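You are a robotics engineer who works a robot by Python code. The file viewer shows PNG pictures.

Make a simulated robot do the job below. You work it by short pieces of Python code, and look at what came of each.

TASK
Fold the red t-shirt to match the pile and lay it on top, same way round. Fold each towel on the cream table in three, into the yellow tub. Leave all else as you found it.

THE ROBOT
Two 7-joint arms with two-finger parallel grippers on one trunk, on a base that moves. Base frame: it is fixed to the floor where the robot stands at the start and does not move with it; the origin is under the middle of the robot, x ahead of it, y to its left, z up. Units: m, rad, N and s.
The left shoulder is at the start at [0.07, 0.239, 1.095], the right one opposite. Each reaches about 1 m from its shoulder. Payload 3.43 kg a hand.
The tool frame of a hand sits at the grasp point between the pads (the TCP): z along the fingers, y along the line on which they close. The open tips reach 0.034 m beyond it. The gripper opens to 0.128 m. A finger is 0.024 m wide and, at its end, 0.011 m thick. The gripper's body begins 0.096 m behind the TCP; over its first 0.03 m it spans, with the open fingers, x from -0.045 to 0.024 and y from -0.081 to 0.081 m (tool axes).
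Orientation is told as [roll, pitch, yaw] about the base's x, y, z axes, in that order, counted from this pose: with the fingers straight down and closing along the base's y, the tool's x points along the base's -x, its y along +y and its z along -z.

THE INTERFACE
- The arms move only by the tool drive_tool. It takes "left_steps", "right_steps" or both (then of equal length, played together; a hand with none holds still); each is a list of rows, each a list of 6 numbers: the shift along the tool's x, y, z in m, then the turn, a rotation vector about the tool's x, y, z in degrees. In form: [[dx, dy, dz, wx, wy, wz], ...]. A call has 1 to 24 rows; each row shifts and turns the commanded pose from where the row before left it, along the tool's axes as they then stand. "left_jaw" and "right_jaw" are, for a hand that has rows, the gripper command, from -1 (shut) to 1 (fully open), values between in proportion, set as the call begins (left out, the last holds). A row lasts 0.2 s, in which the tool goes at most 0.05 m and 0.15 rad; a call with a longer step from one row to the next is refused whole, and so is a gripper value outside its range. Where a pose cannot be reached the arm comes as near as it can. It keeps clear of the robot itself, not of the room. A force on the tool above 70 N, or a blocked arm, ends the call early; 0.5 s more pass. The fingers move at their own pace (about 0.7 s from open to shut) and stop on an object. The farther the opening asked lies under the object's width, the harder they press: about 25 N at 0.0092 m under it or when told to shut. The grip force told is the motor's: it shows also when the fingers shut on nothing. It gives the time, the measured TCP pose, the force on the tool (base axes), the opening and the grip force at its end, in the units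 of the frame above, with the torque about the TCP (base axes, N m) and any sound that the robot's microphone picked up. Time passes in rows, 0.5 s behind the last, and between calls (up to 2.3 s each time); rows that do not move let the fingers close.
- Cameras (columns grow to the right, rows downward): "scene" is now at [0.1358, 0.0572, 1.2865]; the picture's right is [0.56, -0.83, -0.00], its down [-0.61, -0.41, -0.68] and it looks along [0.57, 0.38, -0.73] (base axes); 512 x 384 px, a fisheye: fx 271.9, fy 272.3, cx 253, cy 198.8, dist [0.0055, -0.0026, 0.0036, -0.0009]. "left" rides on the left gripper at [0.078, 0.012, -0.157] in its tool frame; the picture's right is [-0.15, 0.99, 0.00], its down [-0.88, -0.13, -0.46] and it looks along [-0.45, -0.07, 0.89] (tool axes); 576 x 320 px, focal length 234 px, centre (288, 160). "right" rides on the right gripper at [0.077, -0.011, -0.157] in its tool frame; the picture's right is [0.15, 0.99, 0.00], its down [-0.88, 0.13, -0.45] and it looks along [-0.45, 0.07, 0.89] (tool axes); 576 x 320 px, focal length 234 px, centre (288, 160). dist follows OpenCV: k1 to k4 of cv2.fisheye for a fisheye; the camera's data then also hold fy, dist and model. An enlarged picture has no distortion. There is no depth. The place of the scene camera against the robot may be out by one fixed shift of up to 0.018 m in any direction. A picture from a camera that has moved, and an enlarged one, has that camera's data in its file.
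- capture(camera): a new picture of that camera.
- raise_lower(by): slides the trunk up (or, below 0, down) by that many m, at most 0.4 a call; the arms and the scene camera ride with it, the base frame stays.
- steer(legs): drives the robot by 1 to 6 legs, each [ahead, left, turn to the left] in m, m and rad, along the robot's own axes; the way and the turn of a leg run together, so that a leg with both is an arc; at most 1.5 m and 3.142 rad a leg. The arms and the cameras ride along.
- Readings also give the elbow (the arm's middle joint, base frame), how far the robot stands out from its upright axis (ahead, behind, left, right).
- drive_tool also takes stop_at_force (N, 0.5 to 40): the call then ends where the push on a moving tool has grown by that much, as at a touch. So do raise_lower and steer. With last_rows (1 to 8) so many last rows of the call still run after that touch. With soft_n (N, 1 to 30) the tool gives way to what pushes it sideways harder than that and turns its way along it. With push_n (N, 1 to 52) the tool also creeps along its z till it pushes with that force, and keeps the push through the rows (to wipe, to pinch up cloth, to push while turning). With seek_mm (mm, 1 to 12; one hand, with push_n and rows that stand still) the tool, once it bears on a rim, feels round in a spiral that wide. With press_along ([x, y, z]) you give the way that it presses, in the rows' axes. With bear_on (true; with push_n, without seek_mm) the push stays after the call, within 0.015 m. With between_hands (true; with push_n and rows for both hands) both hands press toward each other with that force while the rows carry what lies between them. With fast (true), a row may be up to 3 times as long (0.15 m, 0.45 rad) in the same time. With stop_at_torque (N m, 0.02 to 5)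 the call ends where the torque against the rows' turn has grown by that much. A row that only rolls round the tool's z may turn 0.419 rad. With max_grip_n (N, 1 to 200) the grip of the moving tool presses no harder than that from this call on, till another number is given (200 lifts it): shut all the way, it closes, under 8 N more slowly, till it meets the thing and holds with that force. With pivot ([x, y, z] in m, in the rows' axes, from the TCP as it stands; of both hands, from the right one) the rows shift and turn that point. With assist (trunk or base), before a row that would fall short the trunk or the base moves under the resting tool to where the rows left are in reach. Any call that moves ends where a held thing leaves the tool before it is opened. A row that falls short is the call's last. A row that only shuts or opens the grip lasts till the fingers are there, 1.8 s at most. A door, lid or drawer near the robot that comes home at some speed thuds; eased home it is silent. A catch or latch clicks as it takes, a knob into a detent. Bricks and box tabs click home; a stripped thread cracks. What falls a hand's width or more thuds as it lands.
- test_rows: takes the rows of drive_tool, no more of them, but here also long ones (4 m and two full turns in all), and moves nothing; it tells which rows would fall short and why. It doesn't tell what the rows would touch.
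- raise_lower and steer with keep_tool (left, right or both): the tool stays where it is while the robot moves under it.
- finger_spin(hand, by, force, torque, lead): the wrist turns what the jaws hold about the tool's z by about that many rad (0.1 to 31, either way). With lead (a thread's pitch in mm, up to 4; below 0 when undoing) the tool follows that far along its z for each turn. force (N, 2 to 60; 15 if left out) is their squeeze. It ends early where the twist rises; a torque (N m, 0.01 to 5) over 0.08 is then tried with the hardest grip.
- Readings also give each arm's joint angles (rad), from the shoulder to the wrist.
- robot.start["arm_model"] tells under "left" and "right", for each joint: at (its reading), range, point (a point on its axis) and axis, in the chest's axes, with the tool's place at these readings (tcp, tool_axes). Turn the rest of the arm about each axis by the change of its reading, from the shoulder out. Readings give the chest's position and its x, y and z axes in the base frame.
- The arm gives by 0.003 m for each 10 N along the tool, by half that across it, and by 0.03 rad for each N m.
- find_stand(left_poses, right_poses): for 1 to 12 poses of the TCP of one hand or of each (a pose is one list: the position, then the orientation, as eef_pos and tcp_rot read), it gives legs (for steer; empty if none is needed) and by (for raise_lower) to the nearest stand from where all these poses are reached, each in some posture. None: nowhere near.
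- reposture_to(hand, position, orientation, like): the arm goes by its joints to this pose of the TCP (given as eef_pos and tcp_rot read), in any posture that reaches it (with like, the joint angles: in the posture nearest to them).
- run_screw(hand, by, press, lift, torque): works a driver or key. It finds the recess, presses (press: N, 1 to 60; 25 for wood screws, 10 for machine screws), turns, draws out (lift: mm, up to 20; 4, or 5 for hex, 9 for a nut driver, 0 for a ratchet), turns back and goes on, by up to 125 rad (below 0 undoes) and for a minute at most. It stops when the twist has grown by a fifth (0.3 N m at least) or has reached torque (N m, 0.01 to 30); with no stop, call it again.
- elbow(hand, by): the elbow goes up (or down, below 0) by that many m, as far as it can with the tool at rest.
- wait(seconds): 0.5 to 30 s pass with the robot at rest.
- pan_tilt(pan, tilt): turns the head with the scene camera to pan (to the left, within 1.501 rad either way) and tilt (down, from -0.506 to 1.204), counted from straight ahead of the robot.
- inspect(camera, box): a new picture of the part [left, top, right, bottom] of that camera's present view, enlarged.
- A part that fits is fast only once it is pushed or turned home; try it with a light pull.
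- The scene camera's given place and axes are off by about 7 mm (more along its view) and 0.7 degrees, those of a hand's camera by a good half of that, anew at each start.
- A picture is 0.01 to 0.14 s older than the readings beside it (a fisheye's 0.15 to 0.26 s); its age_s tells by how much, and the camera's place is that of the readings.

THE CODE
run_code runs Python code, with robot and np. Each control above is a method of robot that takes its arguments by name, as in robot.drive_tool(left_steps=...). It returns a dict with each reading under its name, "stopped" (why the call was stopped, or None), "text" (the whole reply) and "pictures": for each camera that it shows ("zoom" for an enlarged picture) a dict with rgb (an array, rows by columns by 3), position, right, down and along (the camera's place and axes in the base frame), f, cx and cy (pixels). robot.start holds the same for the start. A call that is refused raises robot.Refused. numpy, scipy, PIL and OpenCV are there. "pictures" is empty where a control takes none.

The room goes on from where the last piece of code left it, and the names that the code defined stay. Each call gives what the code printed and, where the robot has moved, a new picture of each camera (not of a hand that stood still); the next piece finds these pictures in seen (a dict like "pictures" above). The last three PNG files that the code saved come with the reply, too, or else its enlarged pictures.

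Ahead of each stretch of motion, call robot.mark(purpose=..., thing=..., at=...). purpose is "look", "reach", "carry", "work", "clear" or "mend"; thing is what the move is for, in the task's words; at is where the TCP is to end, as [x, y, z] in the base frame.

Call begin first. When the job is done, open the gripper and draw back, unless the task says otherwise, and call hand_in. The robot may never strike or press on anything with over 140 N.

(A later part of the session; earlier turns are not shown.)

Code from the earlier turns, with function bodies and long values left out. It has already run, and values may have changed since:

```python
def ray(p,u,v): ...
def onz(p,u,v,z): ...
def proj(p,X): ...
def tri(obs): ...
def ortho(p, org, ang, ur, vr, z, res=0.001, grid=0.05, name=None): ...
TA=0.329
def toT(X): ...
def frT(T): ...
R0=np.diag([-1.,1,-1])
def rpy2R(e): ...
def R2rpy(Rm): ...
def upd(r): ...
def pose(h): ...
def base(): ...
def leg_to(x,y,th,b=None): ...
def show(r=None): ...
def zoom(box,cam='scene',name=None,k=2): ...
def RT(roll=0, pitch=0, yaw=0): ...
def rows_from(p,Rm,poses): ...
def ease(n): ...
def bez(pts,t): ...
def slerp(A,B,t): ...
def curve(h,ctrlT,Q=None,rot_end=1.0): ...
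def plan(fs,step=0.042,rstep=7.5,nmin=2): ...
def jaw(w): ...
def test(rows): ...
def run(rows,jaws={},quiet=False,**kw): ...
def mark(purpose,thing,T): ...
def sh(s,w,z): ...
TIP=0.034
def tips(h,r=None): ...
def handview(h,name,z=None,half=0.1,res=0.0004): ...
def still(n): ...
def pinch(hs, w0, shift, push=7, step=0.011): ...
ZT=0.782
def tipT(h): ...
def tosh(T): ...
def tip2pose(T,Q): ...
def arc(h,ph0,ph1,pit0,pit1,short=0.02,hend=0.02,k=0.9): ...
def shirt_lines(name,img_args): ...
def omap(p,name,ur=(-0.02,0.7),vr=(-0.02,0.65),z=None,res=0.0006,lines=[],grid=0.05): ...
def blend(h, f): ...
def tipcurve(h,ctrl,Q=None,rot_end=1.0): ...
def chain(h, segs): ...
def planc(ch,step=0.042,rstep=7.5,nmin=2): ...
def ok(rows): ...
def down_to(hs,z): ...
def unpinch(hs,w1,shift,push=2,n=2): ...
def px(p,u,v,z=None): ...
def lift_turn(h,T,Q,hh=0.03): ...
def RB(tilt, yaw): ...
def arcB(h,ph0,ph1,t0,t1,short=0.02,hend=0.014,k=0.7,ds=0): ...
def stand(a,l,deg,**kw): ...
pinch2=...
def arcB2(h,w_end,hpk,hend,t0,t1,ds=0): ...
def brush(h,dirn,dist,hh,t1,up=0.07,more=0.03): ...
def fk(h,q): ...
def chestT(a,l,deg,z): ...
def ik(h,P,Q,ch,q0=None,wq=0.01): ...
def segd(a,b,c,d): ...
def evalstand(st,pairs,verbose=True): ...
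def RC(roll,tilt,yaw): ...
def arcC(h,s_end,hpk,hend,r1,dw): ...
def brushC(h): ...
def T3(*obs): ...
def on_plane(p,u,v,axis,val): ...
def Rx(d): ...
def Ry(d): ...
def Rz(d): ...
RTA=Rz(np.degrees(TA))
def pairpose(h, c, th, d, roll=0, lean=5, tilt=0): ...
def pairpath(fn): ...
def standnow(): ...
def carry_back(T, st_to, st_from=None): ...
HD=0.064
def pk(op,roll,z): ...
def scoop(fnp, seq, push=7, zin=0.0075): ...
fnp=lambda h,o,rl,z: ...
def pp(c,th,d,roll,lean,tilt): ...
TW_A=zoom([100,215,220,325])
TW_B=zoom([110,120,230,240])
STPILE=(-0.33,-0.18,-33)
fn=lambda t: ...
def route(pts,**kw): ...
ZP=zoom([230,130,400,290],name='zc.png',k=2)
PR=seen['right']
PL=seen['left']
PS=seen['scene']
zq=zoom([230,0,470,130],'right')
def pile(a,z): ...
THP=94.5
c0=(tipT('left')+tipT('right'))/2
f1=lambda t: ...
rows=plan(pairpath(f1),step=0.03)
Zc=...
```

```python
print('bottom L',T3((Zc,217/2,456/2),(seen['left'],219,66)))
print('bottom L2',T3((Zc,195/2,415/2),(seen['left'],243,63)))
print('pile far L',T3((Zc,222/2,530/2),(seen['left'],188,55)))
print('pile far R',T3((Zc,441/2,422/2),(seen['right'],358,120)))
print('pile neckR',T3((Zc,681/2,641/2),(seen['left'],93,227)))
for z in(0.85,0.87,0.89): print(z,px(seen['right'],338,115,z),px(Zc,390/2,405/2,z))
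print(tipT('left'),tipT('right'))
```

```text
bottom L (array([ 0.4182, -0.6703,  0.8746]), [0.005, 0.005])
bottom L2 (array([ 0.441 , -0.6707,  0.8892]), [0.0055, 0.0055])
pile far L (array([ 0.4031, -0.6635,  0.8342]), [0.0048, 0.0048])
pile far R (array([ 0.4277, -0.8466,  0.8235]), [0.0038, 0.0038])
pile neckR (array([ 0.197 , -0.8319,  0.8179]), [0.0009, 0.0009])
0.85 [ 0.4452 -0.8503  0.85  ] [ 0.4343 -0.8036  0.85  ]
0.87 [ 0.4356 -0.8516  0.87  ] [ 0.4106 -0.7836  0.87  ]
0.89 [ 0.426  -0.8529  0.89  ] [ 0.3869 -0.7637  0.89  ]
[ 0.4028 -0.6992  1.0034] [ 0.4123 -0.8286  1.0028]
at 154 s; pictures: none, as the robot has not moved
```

```python
c0=(tipT('left')+tipT('right'))/2
f2=lambda t:(bez([c0,pile(0.385,0.975),pile(0.36,0.945),pile(0.275,0.92),pile(0.25,0.846)],t),THP,HD+0.001,-40+10*t,5,18)
rows=plan(pairpath(f2),step=0.018); print(len(rows['left']))
if ok(rows):
    mark("carry","the red t-shirt",pile(0.235,0.875))
    r=run(rows)
    Zc=zoom([235,95,365,225],name='zc.png',k=2)
    zl=zoom([170,20,490,220],'left','zl.png'); zr=zoom([90,20,410,220],'right','zr.png')
```

```text
18
t 159.7 stopped None base [-0.3278 -0.1836] -0.581 chest z 1.1987 out [0.86, 0.3, 0.3, 0.54]
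  left T [ 0.229  -0.6987  0.8727] rpy [ 32.6 -19.9 -97.7] F [2.0, 0.0, 1.7] w 0.0099 g 22.5 elb [ 0.1798 -0.31    1.201 ] q [1.611, -0.089, -2.04, 1.292, 1.009, -1.052, 0.66]
  right T [ 0.2382 -0.834   0.8748] rpy [-31.   11.   87.7] F [0.3, 1.5, 1.5] w 0.0102 g 22.5 elb [-0.215  -0.8071  1.151 ] q [1.454, 0.613, -1.703, 1.342, 1.164, -0.873, -1.258]
  >> left joints allow a turn about the tool's z of: [3.84, -3.316]
  >> right joints allow a turn about the tool's z of: [5.585, -1.745]
at 160 s; pictures: scene, right, left, zc.png, zl.png, zr.png
```

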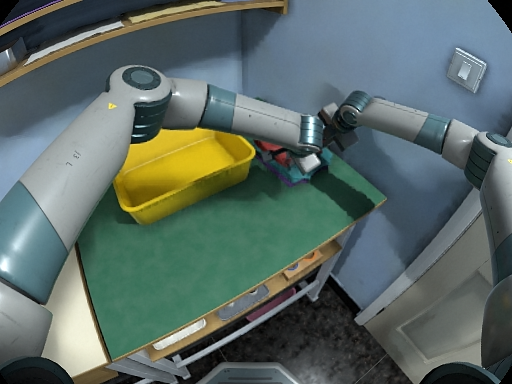

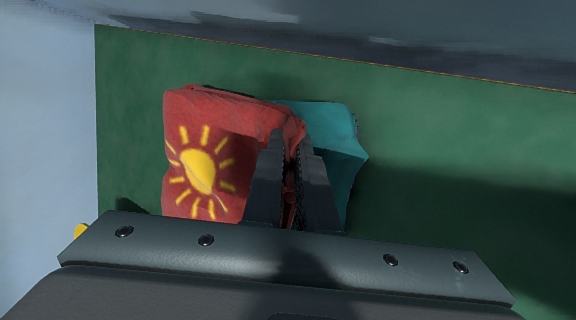

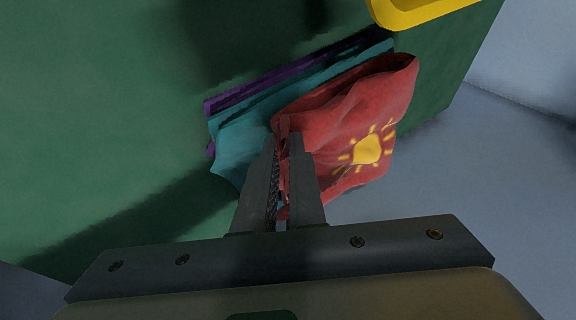

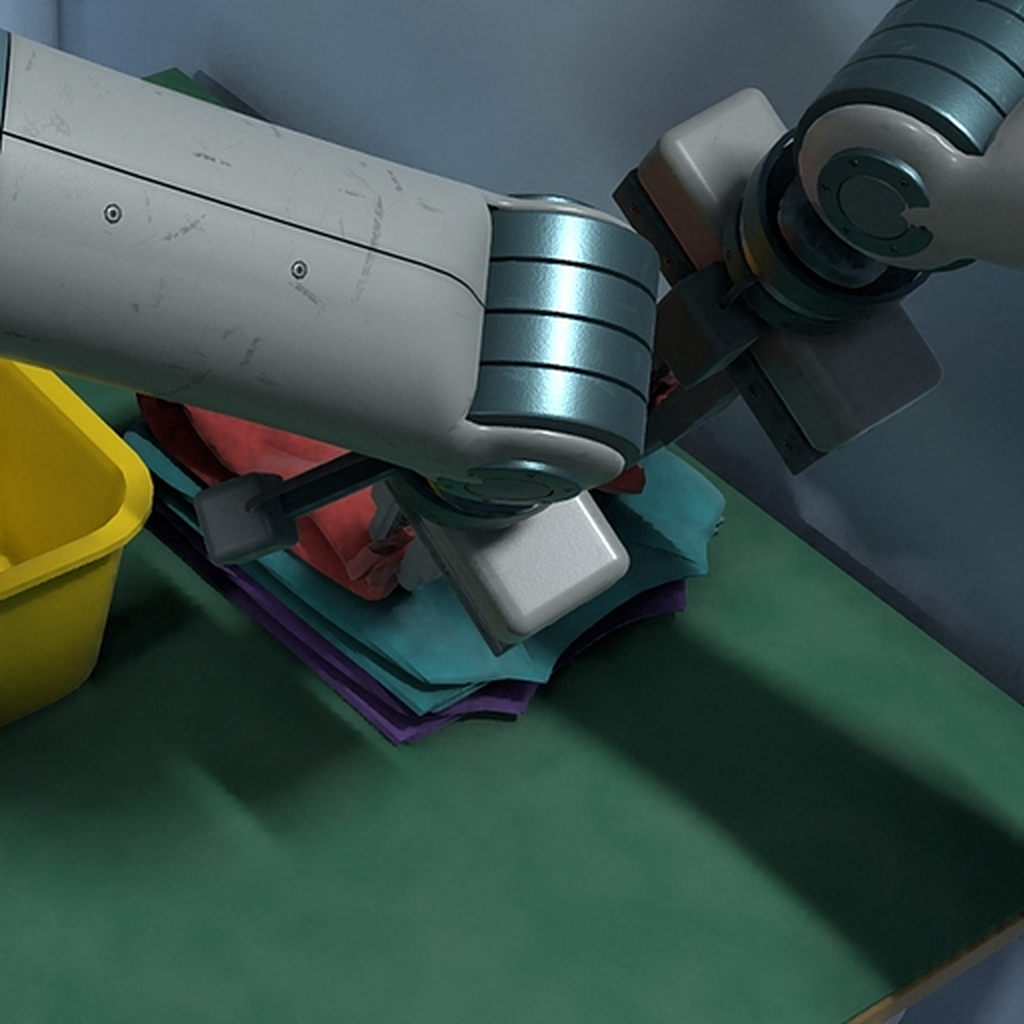

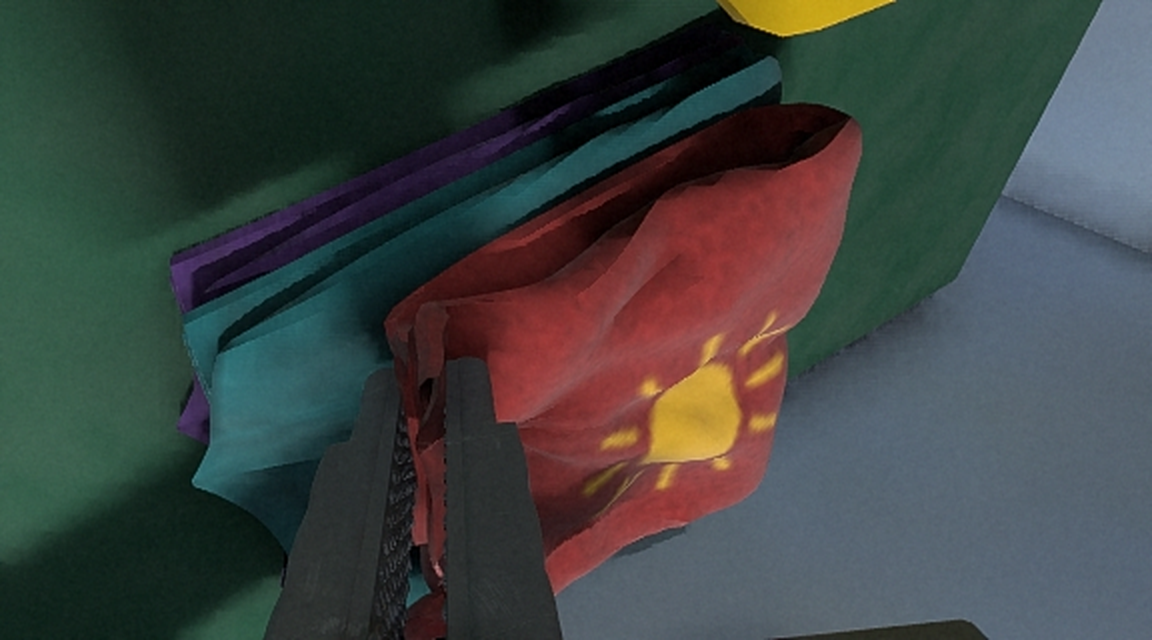

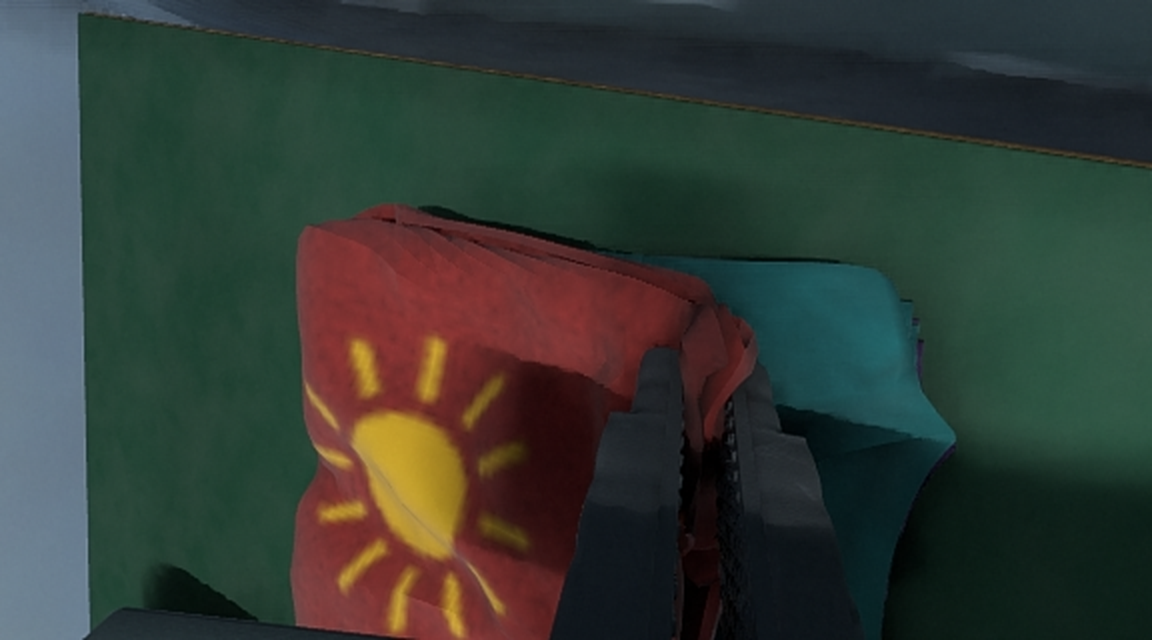

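```python
PLN=[[[0.195,-0.683],[0.405,-0.667],[0.43,-0.85],[0.21,-0.873],[0.195,-0.683]]]
omap(robot.capture(camera='right')['pictures']['right'],'o1.png',ur=(0.1,0.55),vr=(-0.97,-0.6),res=0.0005,z=0.84,lines=PLN)
print('far R',T3((zr,305/2,232/2),(zl,757/2,490/2)),'far L',T3((zl,858/2,125/2),(Zc,137/2,398/2)),'sun',T3((zr,410/2,485/2),(zl,695/2,412/2)))
```

```text
far R (array([ 0.3985, -0.853 ,  0.863 ]), [0.0003, 0.0003]) far L (array([ 0.4285, -0.6912,  0.8313]), [0.0084, 0.0084]) sun (array([ 0.3497, -0.7787,  0.8535]), [0.0003, 0.0003])
at 160 s; pictures: o1.png
```

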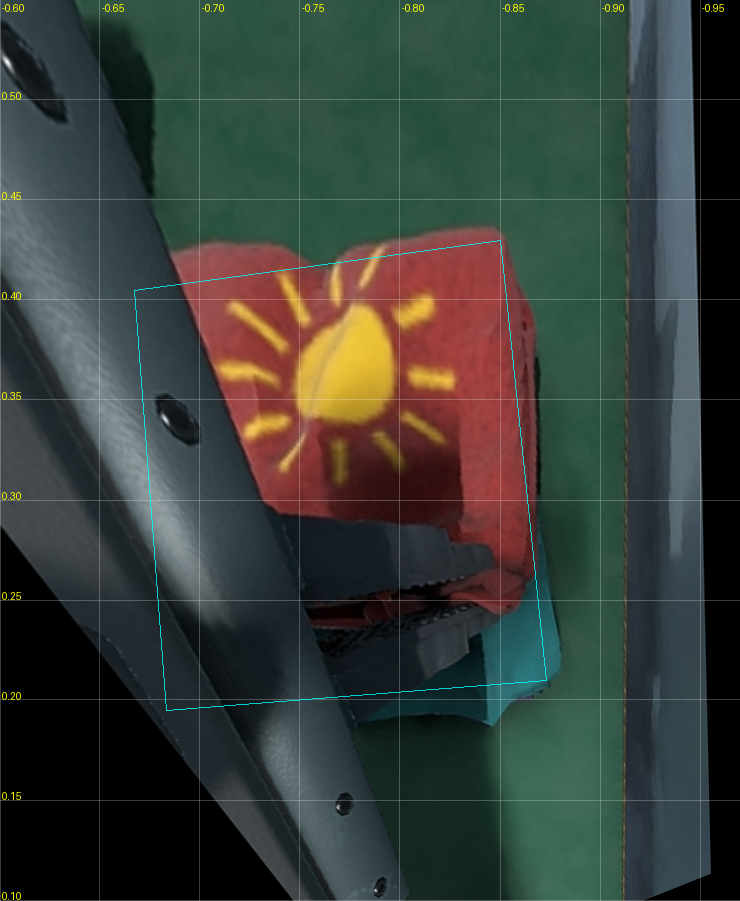

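```python
def pairchain(keys,steps,rstep=7.5):
    # keys: list of tuples (c,th,d,roll,lean,tilt); c may be a list of control points; starts where the hands are
    cur={h:pose(h) for h in('left','right')}; out={h:[] for h in cur}; prev=keys[0]
    for i,k in enumerate(keys[1:]):
        ctrl=k[0] if isinstance(k[0],list) and np.ndim(k[0])==2 else [k[0]]
        p0=prev[0][-1] if np.ndim(prev[0])==2 else prev[0]
        fn=lambda t:(bez([p0]+ctrl,t),)+tuple(a+(b-a)*t for a,b in zip(prev[1:],k[1:]))
        fs=pairpath(fn) if i==0 else {h:(lambda h:(lambda t:pairpose(h,*fn(t))))(h) for h in cur}
        for n in range(2,200):
            ts=ease(n); rows={h:rows_from(*cur[h],[fs[h](t) for t in ts]) for h in cur}
            if all(np.linalg.norm(x[:3])<=steps[i] and np.linalg.norm(x[3:])<=rstep for rr in rows.values() for x in rr): break
        for h in cur: out[h]+=rows[h]; cur[h]=fs[h](1)
        prev=k
    return out
d=HD+0.001
keys=[(pile(0.25,0.846),THP,d,-30,5,18),(pile(0.235,0.846),THP,d,-25,5,18),(pile(0.165,0.843),THP,d,-5,5,18),([pile(0.15,0.86),pile(0.15,0.92)+[0,0.03,0]],THP,d,-3,5,18)]
rows=pairchain(keys,[0.006,0.014,0.035]); print(len(rows['left']))
if ok(rows):
    mark("clear","the red t-shirt",pile(0.15,0.95))
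    r=run(rows,{'left':0.036,'right':0.036})
    Zc=zoom([235,95,365,225],name='zc.png',k=2)
    zl=zoom([200,20,520,220],'left','zl.png'); zr=zoom([60,20,380,220],'right','zr.png')
```

```text
12
t 164.1 stopped None base [-0.3279 -0.1836] -0.581 chest z 1.1983 out [0.8, 0.3, 0.31, 0.53]
  left T [ 0.1431 -0.6757  0.9517] rpy [  3.1 -22.7 -86.6] F [1.1, -1.3, -0.1] w 0.036 g 0.0 elb [ 0.2152 -0.262   1.234 ] q [1.669, 0.058, -1.784, 1.457, 1.436, -1.051, 0.548]
  right T [ 0.1532 -0.8114  0.9531] rpy [-2.7 12.9 94.1] F [0.1, 0.4, 0.3] w 0.0363 g 0.1 elb [-0.1979 -0.8003  1.229 ] q [1.669, 0.572, -1.777, 1.4, 1.442, -1.426, -1.382]
  >> left joints allow a turn about the tool's z of: [3.491, -2.443]
  >> right joints allow a turn about the tool's z of: [4.363, -1.571]
at 164 s; pictures: scene, right, left, zc.png, zl.png, zr.png
```

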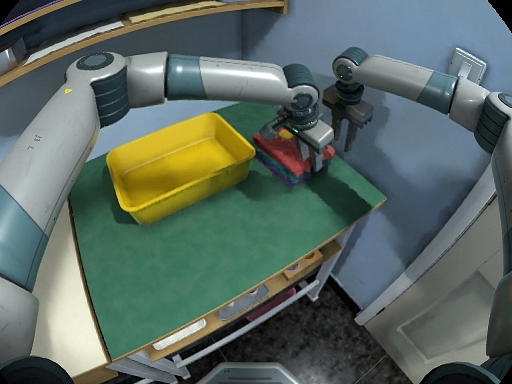

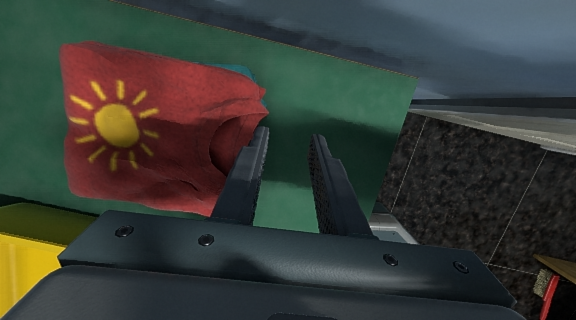

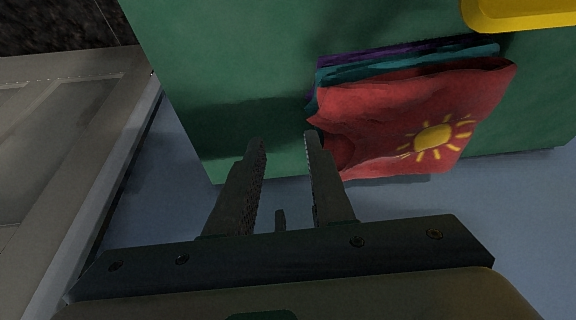

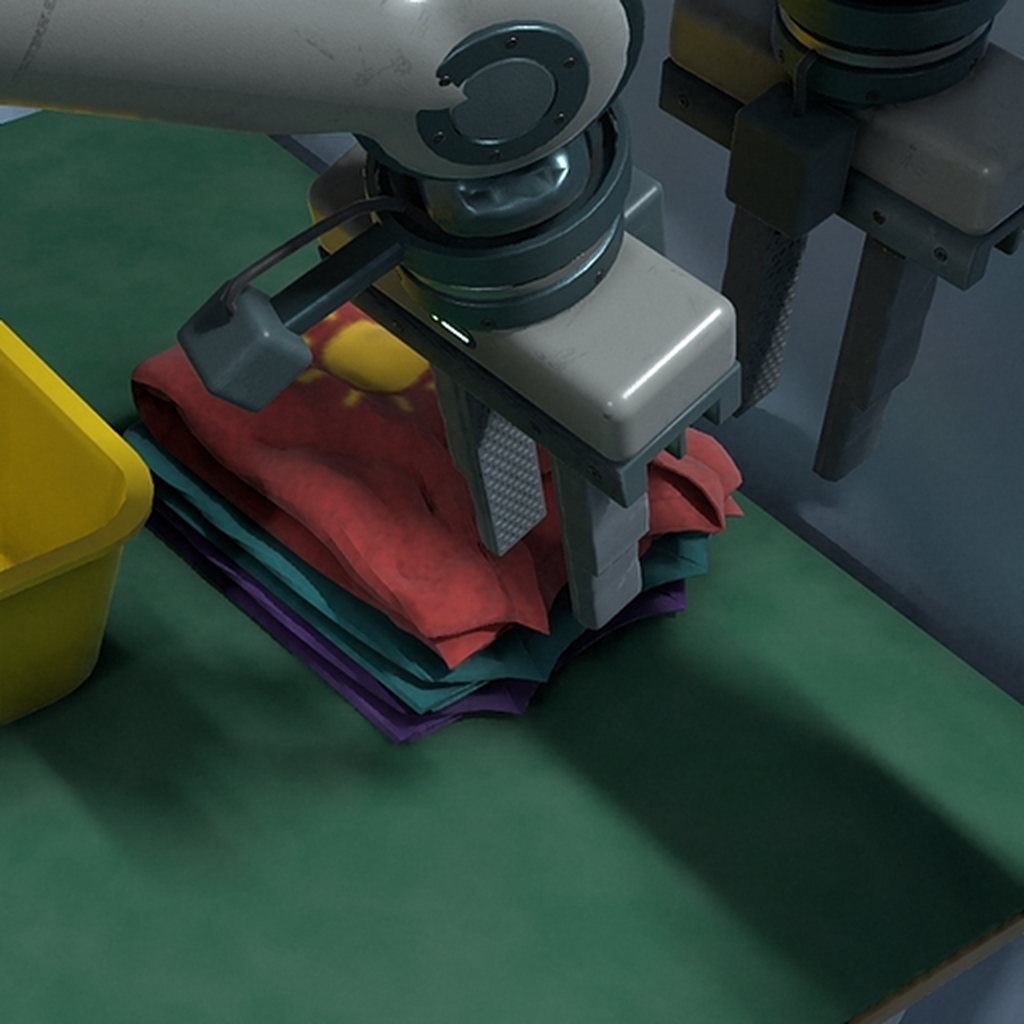

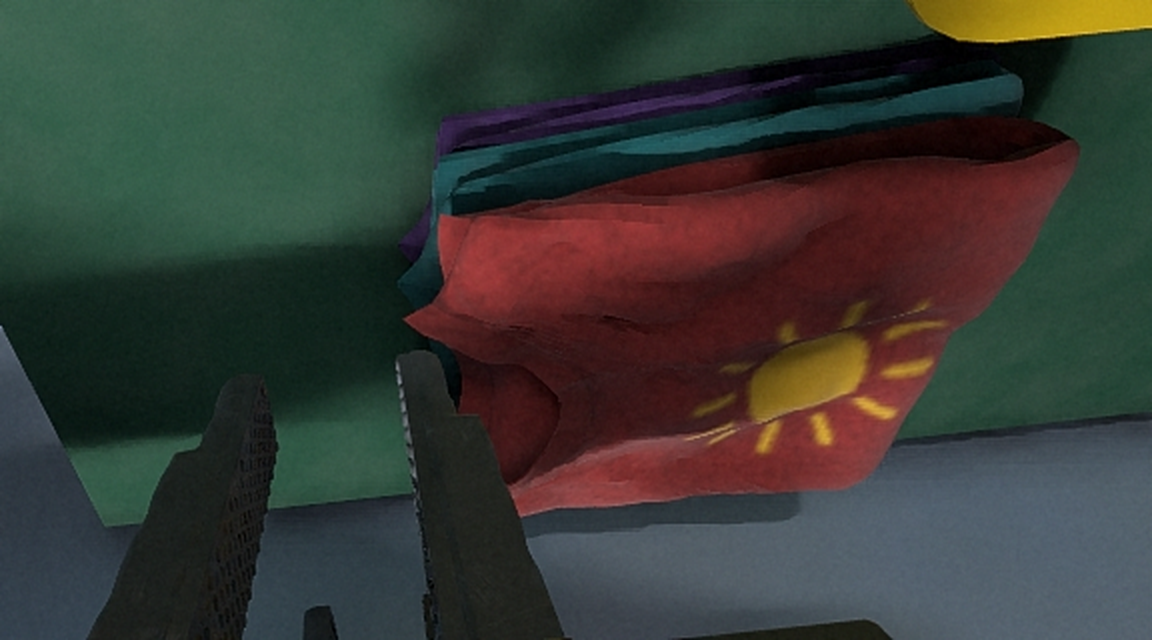

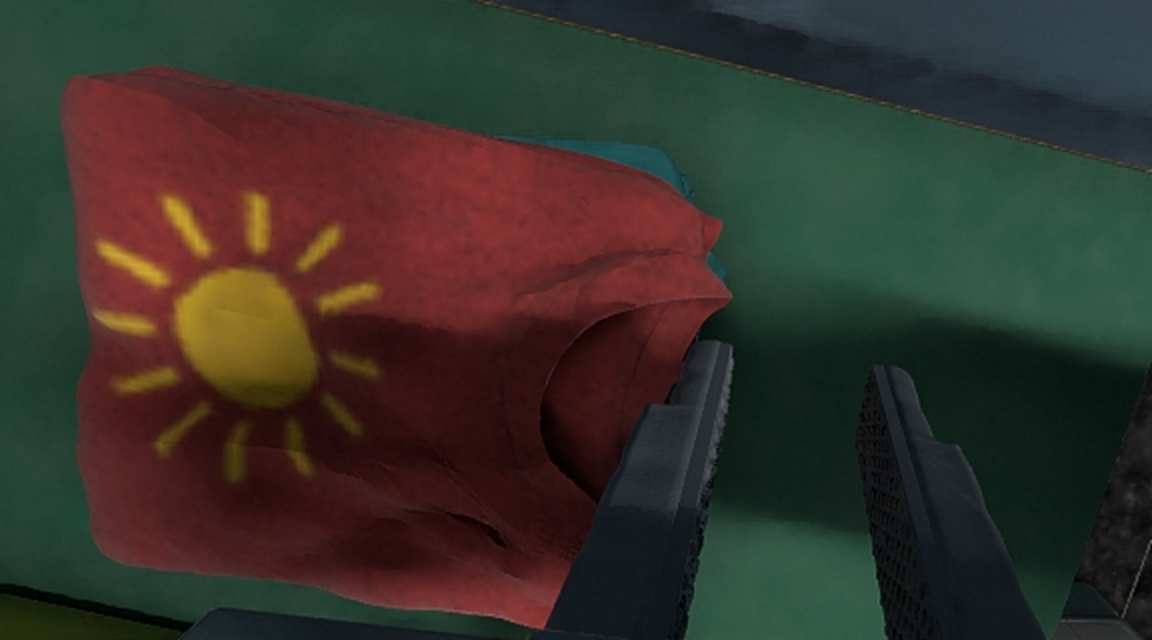

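```python
omap(zr,'o1.png',ur=(0.1,0.55),vr=(-0.97,-0.6),res=0.0005,z=0.848,lines=PLN)
omap(zl,'o0.png',ur=(0.1,0.55),vr=(-0.97,-0.6),res=0.0005,z=0.84,lines=PLN)
print('sun',T3((zr,245/2,337/2),(zl,808/2,378/2)),'neck bottom',T3((zr,541/2,415/2),(zl,560/2,410/2)),'hem L',T3((zl,440/2,215/2),(Zc,449/2,668/2)),'hem R',T3((zr,722/2,221/2),(Zc,743/2,516/2)))
```

```text
sun (array([ 0.3492, -0.7807,  0.8544]), [0.0008, 0.0008]) neck bottom (array([ 0.239 , -0.7778,  0.8591]), [0.0013, 0.0013]) hem L (array([ 0.1822, -0.671 ,  0.8613]), [0.0048, 0.0048]) hem R (array([ 0.1977, -0.8554,  0.836 ]), [0.0059, 0.0059])
at 164 s; pictures: o1.png, o0.png
```

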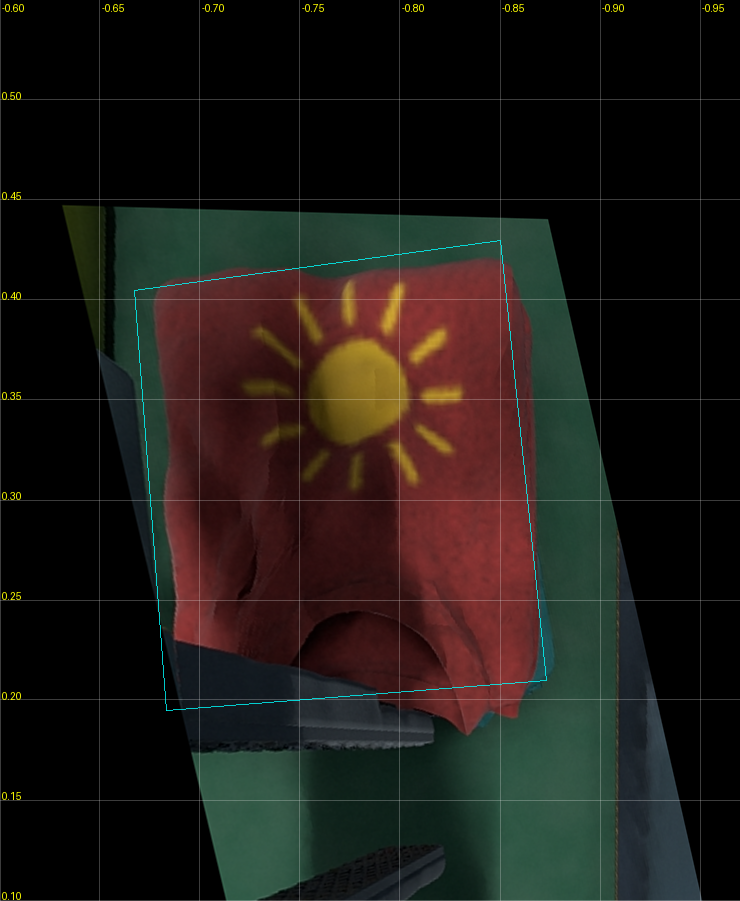

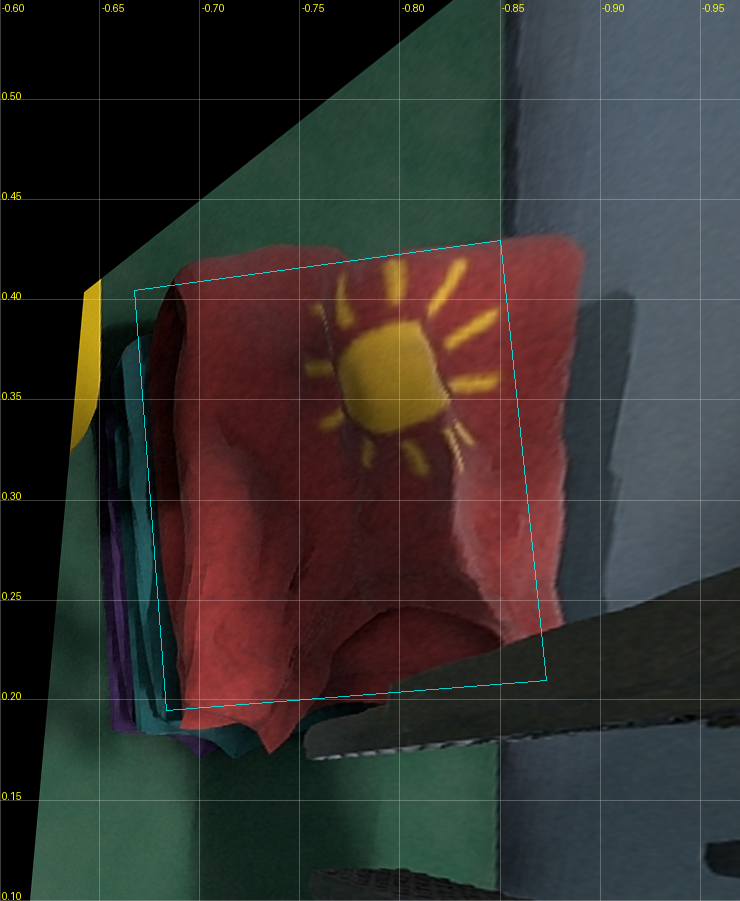

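```python
omap(TW_A,'o0.png',ur=(-0.02,0.32),vr=(0.56,0.92),res=0.0004,z=ZT+0.004,grid=0.02)
omap(TW_B,'o1.png',ur=(0.22,0.78),vr=(0.56,0.92),res=0.0005,z=ZT+0.004,grid=0.02)
show()
```

```text
t 164.1 stopped None base [-0.3279 -0.1836] -0.581 chest z 1.1983 out [0.8, 0.3, 0.31, 0.53]
  left T [ 0.1431 -0.6757  0.9517] rpy [  3.1 -22.7 -86.6] F [1.1, -1.3, -0.1] w 0.036 g 0.0 elb [ 0.2152 -0.262   1.234 ] q [1.669, 0.058, -1.784, 1.457, 1.436, -1.051, 0.548]
  right T [ 0.1532 -0.8114  0.9531] rpy [-2.7 12.9 94.1] F [0.1, 0.4, 0.3] w 0.0363 g 0.1 elb [-0.1979 -0.8003  1.229 ] q [1.669, 0.572, -1.777, 1.4, 1.442, -1.426, -1.382]
  >> left joints allow a turn about the tool's z of: [3.491, -2.443]
  >> right joints allow a turn about the tool's z of: [4.363, -1.571]
at 164 s; pictures: o0.png, o1.png
```

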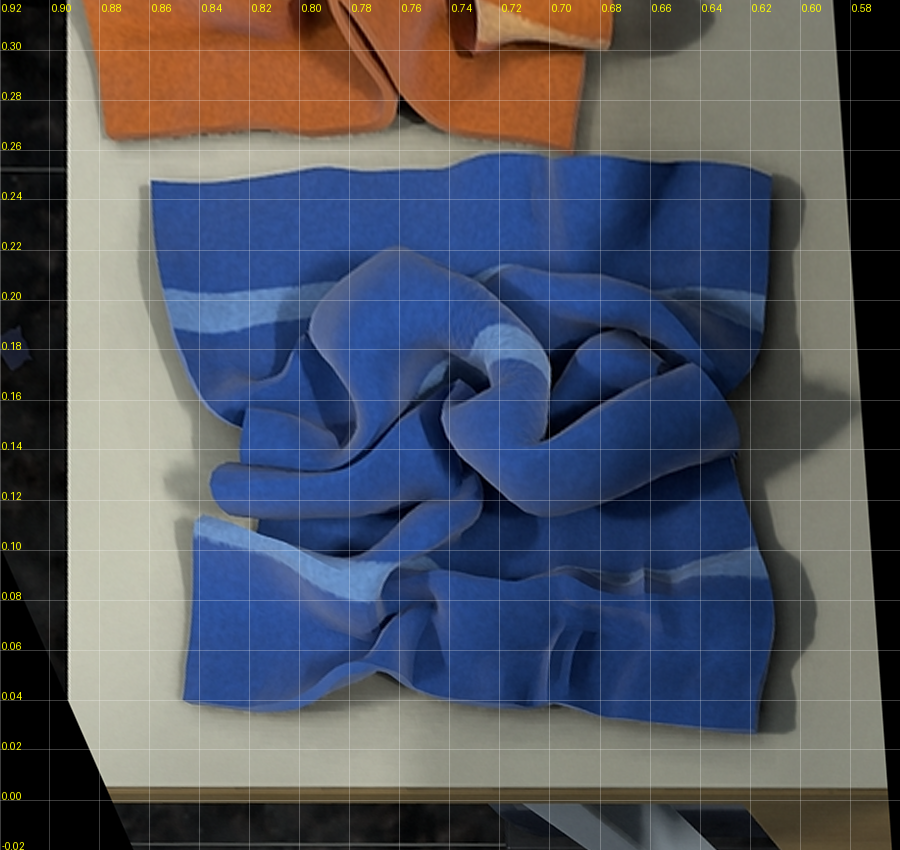

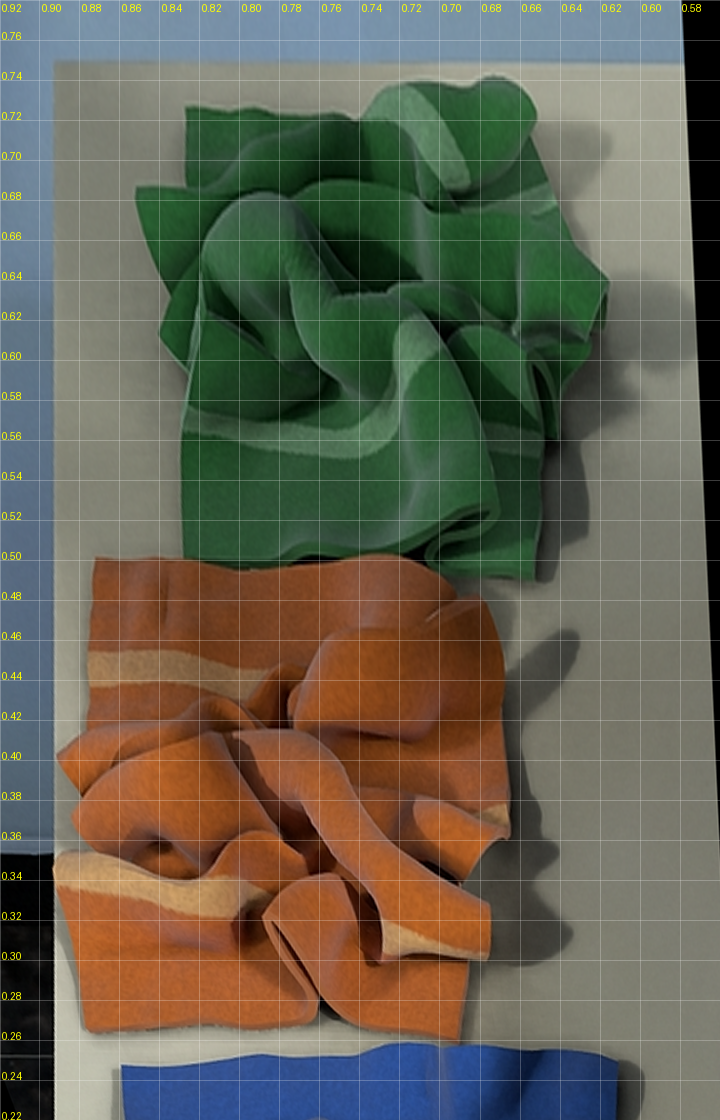

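```python
SY=0.0
mark("reach","the blue towel",[0.06,0.82,ZT+0.08])
r=route([(-0.345,0.10,-29),(-0.34,0.33,-15),(-0.32,0.55,0)])
def RH(h,roll=0,yaw=0,lean=0):
    # closing across a; roll below 0: fingers point ahead
    sg=1 if h=='left' else -1
    return RTA@Rz(90+yaw)@Rx(roll)@Ry(sg*lean)@Rz(180 if h=='left' else 0)@R0
Sn=robot.capture(camera='scene')['pictures']['scene']
ZA=zoom([115,215,245,335])
omap(ZA,'o0.png',ur=(-0.02,0.32),vr=(0.56,0.92),res=0.0004,z=ZT+0.004,grid=0.02)
```

```text
t 169.5 stopped None base [-0.3179  0.5578] -0.003 chest z 1.1982 out [0.8, 0.3, 0.31, 0.53]
  left T [0.346  0.4004 0.9517] rpy [  3.  -22.9 -53.6] F [1.4, 0.4, 0.9] w 0.036 g 0.0 elb [0.1817 0.7883 1.233 ] q [1.667, 0.058, -1.782, 1.459, 1.435, -1.047, 0.55]
  right T [0.4283 0.292  0.9529] rpy [ -2.7  12.9 127. ] F [-0.5, 0.3, 0.2] w 0.0363 g 0.0 elb [0.1269 0.1106 1.229 ] q [1.669, 0.574, -1.777, 1.4, 1.442, -1.426, -1.382]
at 169 s; pictures: scene, right, left, o0.png
```

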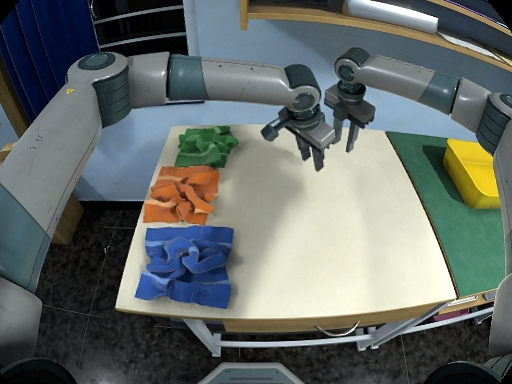

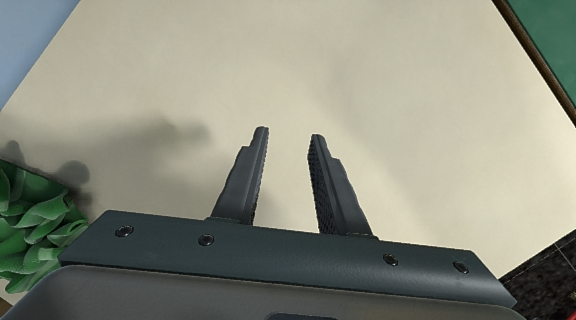

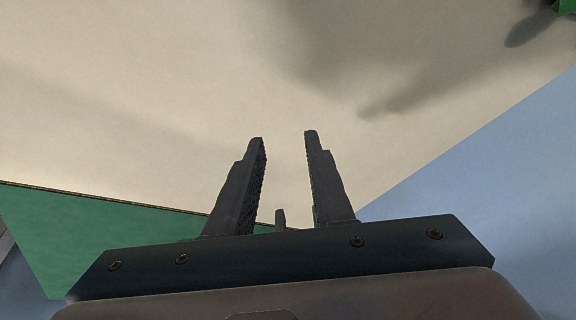

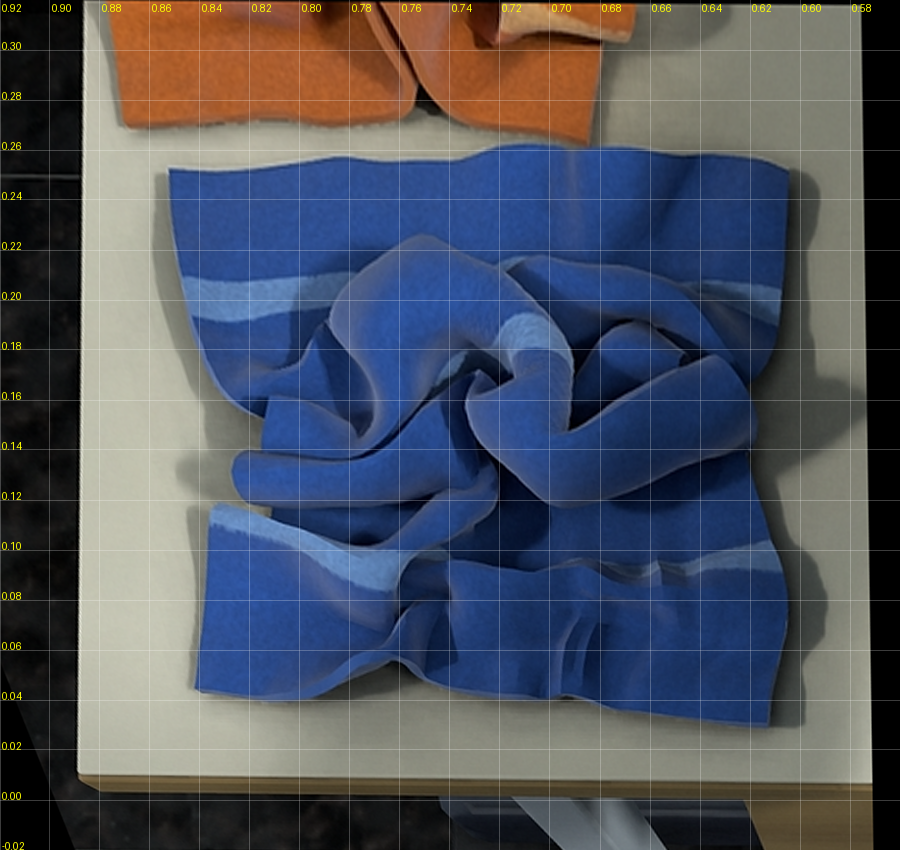

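```python
gl=np.array([0.062,0.817,ZT+0.04]); gr=np.array([0.05,0.626,ZT+0.04])
rows=plan({'left':tipcurve('left',[[0.2,0.70,0.93],gl+[-0.01,0,0.09],gl],RH('left')),'right':tipcurve('right',[[0.22,0.48,0.93],gr+[-0.01,0,0.09],gr],RH('right'))},step=0.045,rstep=8)
print(len(rows['left']))
if ok(rows):
    mark("reach","the blue towel",gl+[0,0,TIP])
    r=run(rows,{'left':0.042,'right':0.042})
    handview('left','hl.png'); handview('right','hr.png')
```

```text
20
t 174.8 stopped None base [-0.3179  0.5577] -0.003 chest z 1.1991 out [0.58, 0.3, 0.66, 0.31]
  left T [0.0617 0.8169 0.8558] rpy [ -0.1  -0.2 -89.7] F [0.9, 0.4, 0.4] w 0.0418 g 0.1 elb [0.0239 1.1306 1.213 ] q [1.684, 0.962, -2.124, 2.478, 1.236, -1.241, -0.005]
  right T [0.0496 0.6257 0.8561] rpy [-0.3  0.3 90.1] F [-0.5, 0.0, 0.0] w 0.0422 g 0.1 elb [0.1777 0.3184 1.141 ] q [1.45, 0.068, -1.78, 2.122, 1.347, -1.459, 0.504]
  >> left joints allow a turn about the tool's z of: [3.142, -3.142]
  >> right joints allow a turn about the tool's z of: [2.618, -3.491]
at 175 s; pictures: scene, right, left, hl.png, hr.png
```

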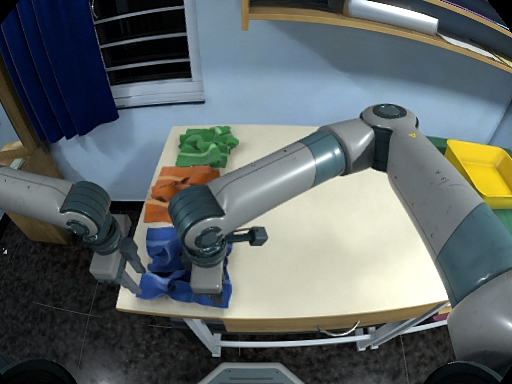

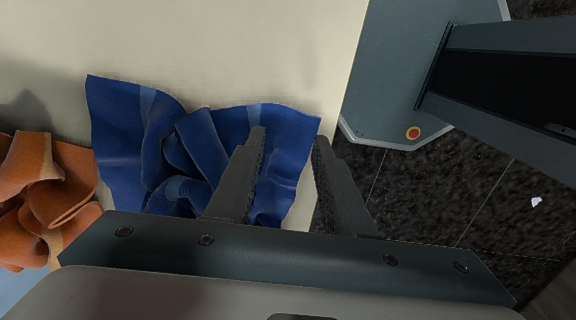

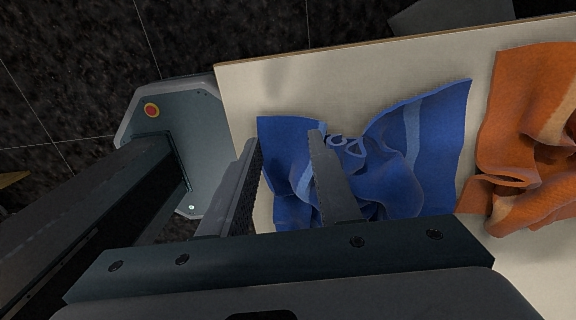

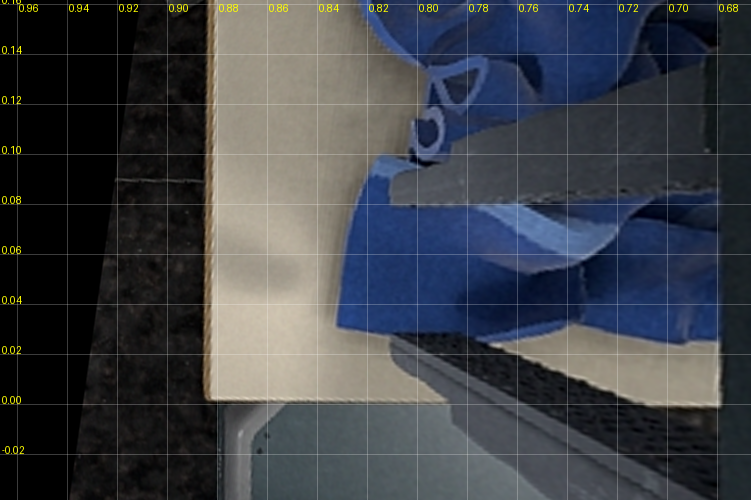

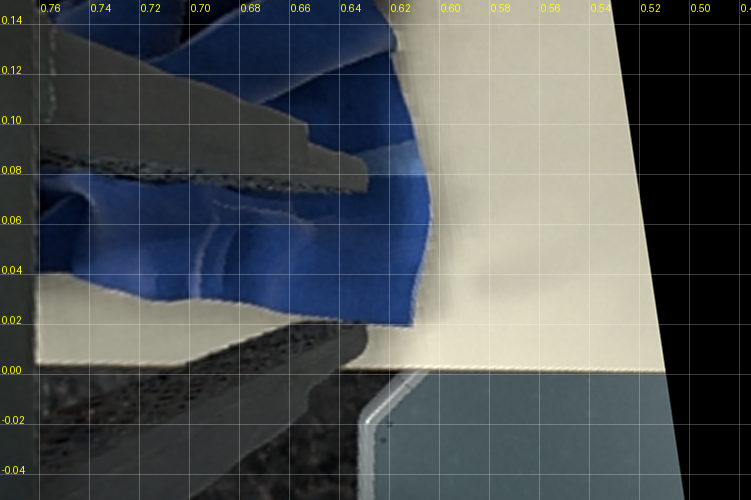

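```python
def pinch_at(g,op,shift,thing,Q=None,push=7,z=0.008):
    rows=plan({h:tipcurve(h,[list(g[h])+[ZT+0.028],list(g[h])+[ZT+z]],None if Q is None else Q[h]) for h in g},step=0.018)
    if not ok(rows): return None
    h0=list(g)[0]
    mark("reach",thing,list(g[h0])+[ZT+TIP+0.002])
    r=run(rows,{h:op for h in g},quiet=True)
    r=run({h:still(6) for h in g},push_n=push,quiet=True)
    print('touch',[(h,r[h+'_wrist_force'][2],round(tipT(h)[2]-ZT,4)) for h in g])
    mark("work",thing,list(g[h0])+[ZT+TIP+0.002])
    return pinch2({h:op for h in g},shift,push=push)
FWD={'left':1,'right':-1}; BACK={'left':-1,'right':1}
r=pinch_at({'left':[0.057,0.814],'right':[0.049,0.628]},0.042,FWD,"the blue towel")
zl=zoom([200,60,380,240],'left','zl.png'); zr=zoom([200,60,380,240],'right','zr.png')
```

```text
touch [('left', 5.9, np.float64(0.005)), ('right', 7.3, np.float64(0.0015))]
[('left', 0.0316, 5.6, 0.8203), ('right', 0.0325, 5.6, 0.8175)]
[('left', 0.0226, 7.0, 0.8197), ('right', 0.022, 5.3, 0.8176)]
[('left', 0.0124, 6.1, 0.8187), ('right', 0.0121, 6.0, 0.8175)]
[('left', 0.0009, 6.2, 0.8183), ('right', 0.005, 7.0, 0.8174)]
t 181.8 stopped None base [-0.3179  0.5577] -0.003 chest z 1.1986 out [0.57, 0.3, 0.65, 0.32]
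  left T [0.0716 0.8139 0.8183] rpy [ -0.2   0.  -90. ] F [-4.7, -1.1, 6.2] w 0.0009 g 1.0 elb [0.0371 1.1198 1.193 ] q [1.614, 0.92, -2.157, 2.403, 1.162, -1.192, -0.012]
  right T [0.064  0.6288 0.8174] rpy [ 0.4  0.  90.2] F [-4.2, -2.3, 7.0] w 0.005 g 24.6 elb [0.1739 0.3133 1.115 ] q [1.395, 0.079, -1.826, 2.04, 1.293, -1.414, 0.426]
  >> left joints allow a turn about the tool's z of: [3.142, -3.142]
  >> right joints allow a turn about the tool's z of: [2.793, -3.491]
at 182 s; pictures: scene, right, left, zl.png, zr.png
```

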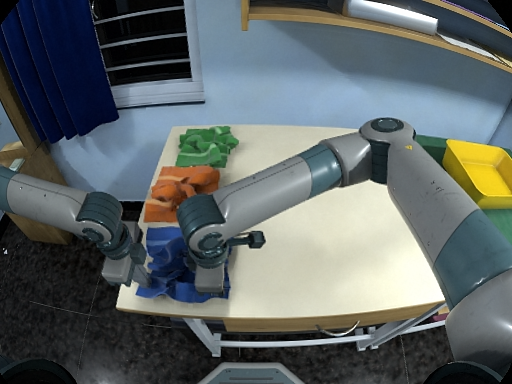

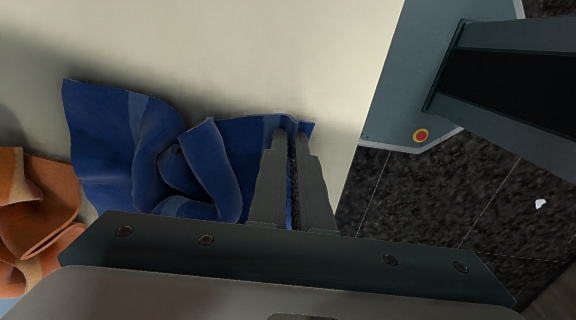

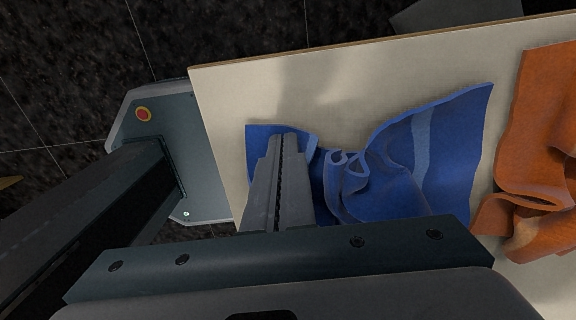

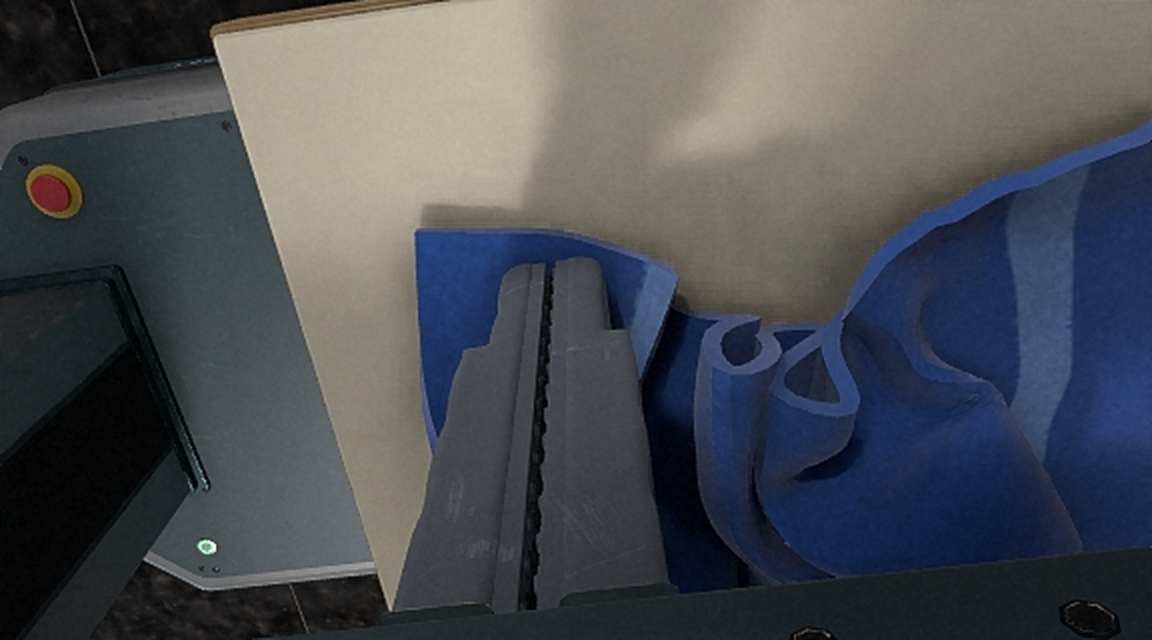

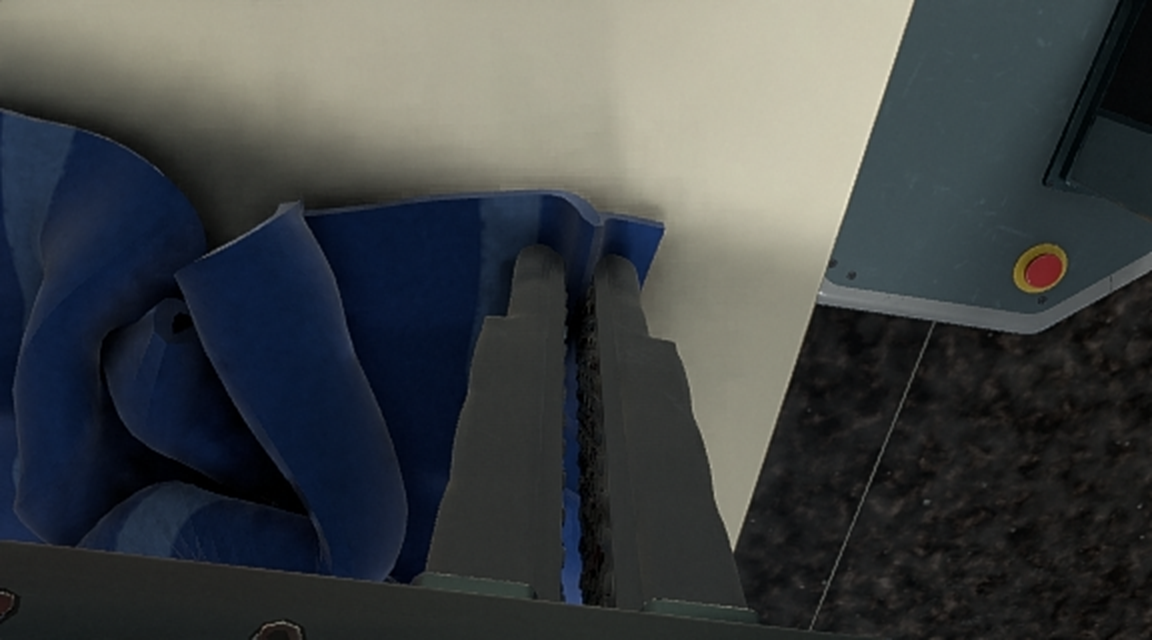

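```python
print(px(zl,416/2,232/2),px(zl,421/2,350/2))
def scoop_at(g,op,thing,zin=0.003,yaw=0,lean=0,push=7,dirn=1,n=4,lift=0.022,rmax=12):
    # g: per hand (a of the inner pad, l); the outer finger sweeps in the direction dirn (+1: ahead)
    hs=list(g)
    def fnp(h,o,rl,z):
        if h is None: return hs
        u=np.array([np.cos(np.radians(yaw)),np.sin(np.radians(yaw))])
        return tip2pose(np.r_[np.array(g[h])-dirn*u*o/2,z],RH(h,dirn*rl,yaw,lean))
    ops=list(np.linspace(op,0.013,n))+[0.008]
    rl=lambda o:-min(rmax,np.degrees(np.arcsin(min(0.9,zin/(o+0.011)))))
    seq=[(o,rl(o)) for o in ops]
    fs={}
    for h in hs:
        P,Q=fnp(h,op,seq[0][1],ZT+zin/2+0.005); T=toT(P+Q[:,2]*TIP); T0=tipT(h)
        ctrl=[[T[0],T[1],ZT+lift+0.012],T]
        if T0[2]<ZT+lift-0.005: ctrl=[[T0[0],T0[1],ZT+lift*1.6],[T[0],T[1],ZT+lift*1.6],T]
        fs[h]=tipcurve(h,ctrl,Q,0.8)
    rows=plan(fs,step=0.016,nmin=4)
    if not ok(rows): return None
    mark("reach",thing,toT(fs[hs[0]](1)[0]))
    r=run(rows,{h:op for h in hs},quiet=True)
    r=run({h:still(6) for h in hs},push_n=push,quiet=True)
    print('touch',[(h,r[h+'_wrist_force'][2],[round(float(t[2])-ZT,4) for t in tips(h)]) for h in hs])
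    mark("work",thing,toT(fnp(hs[0],0.008,seq[-1][1],ZT+0.003)[0]))
    return scoop(fnp,seq,push=push)
```

```text
[0.0372 0.8337 0.787 ] [0.0314 0.8031 0.787 ]
at 182 s; pictures: none, as the robot has not moved
```

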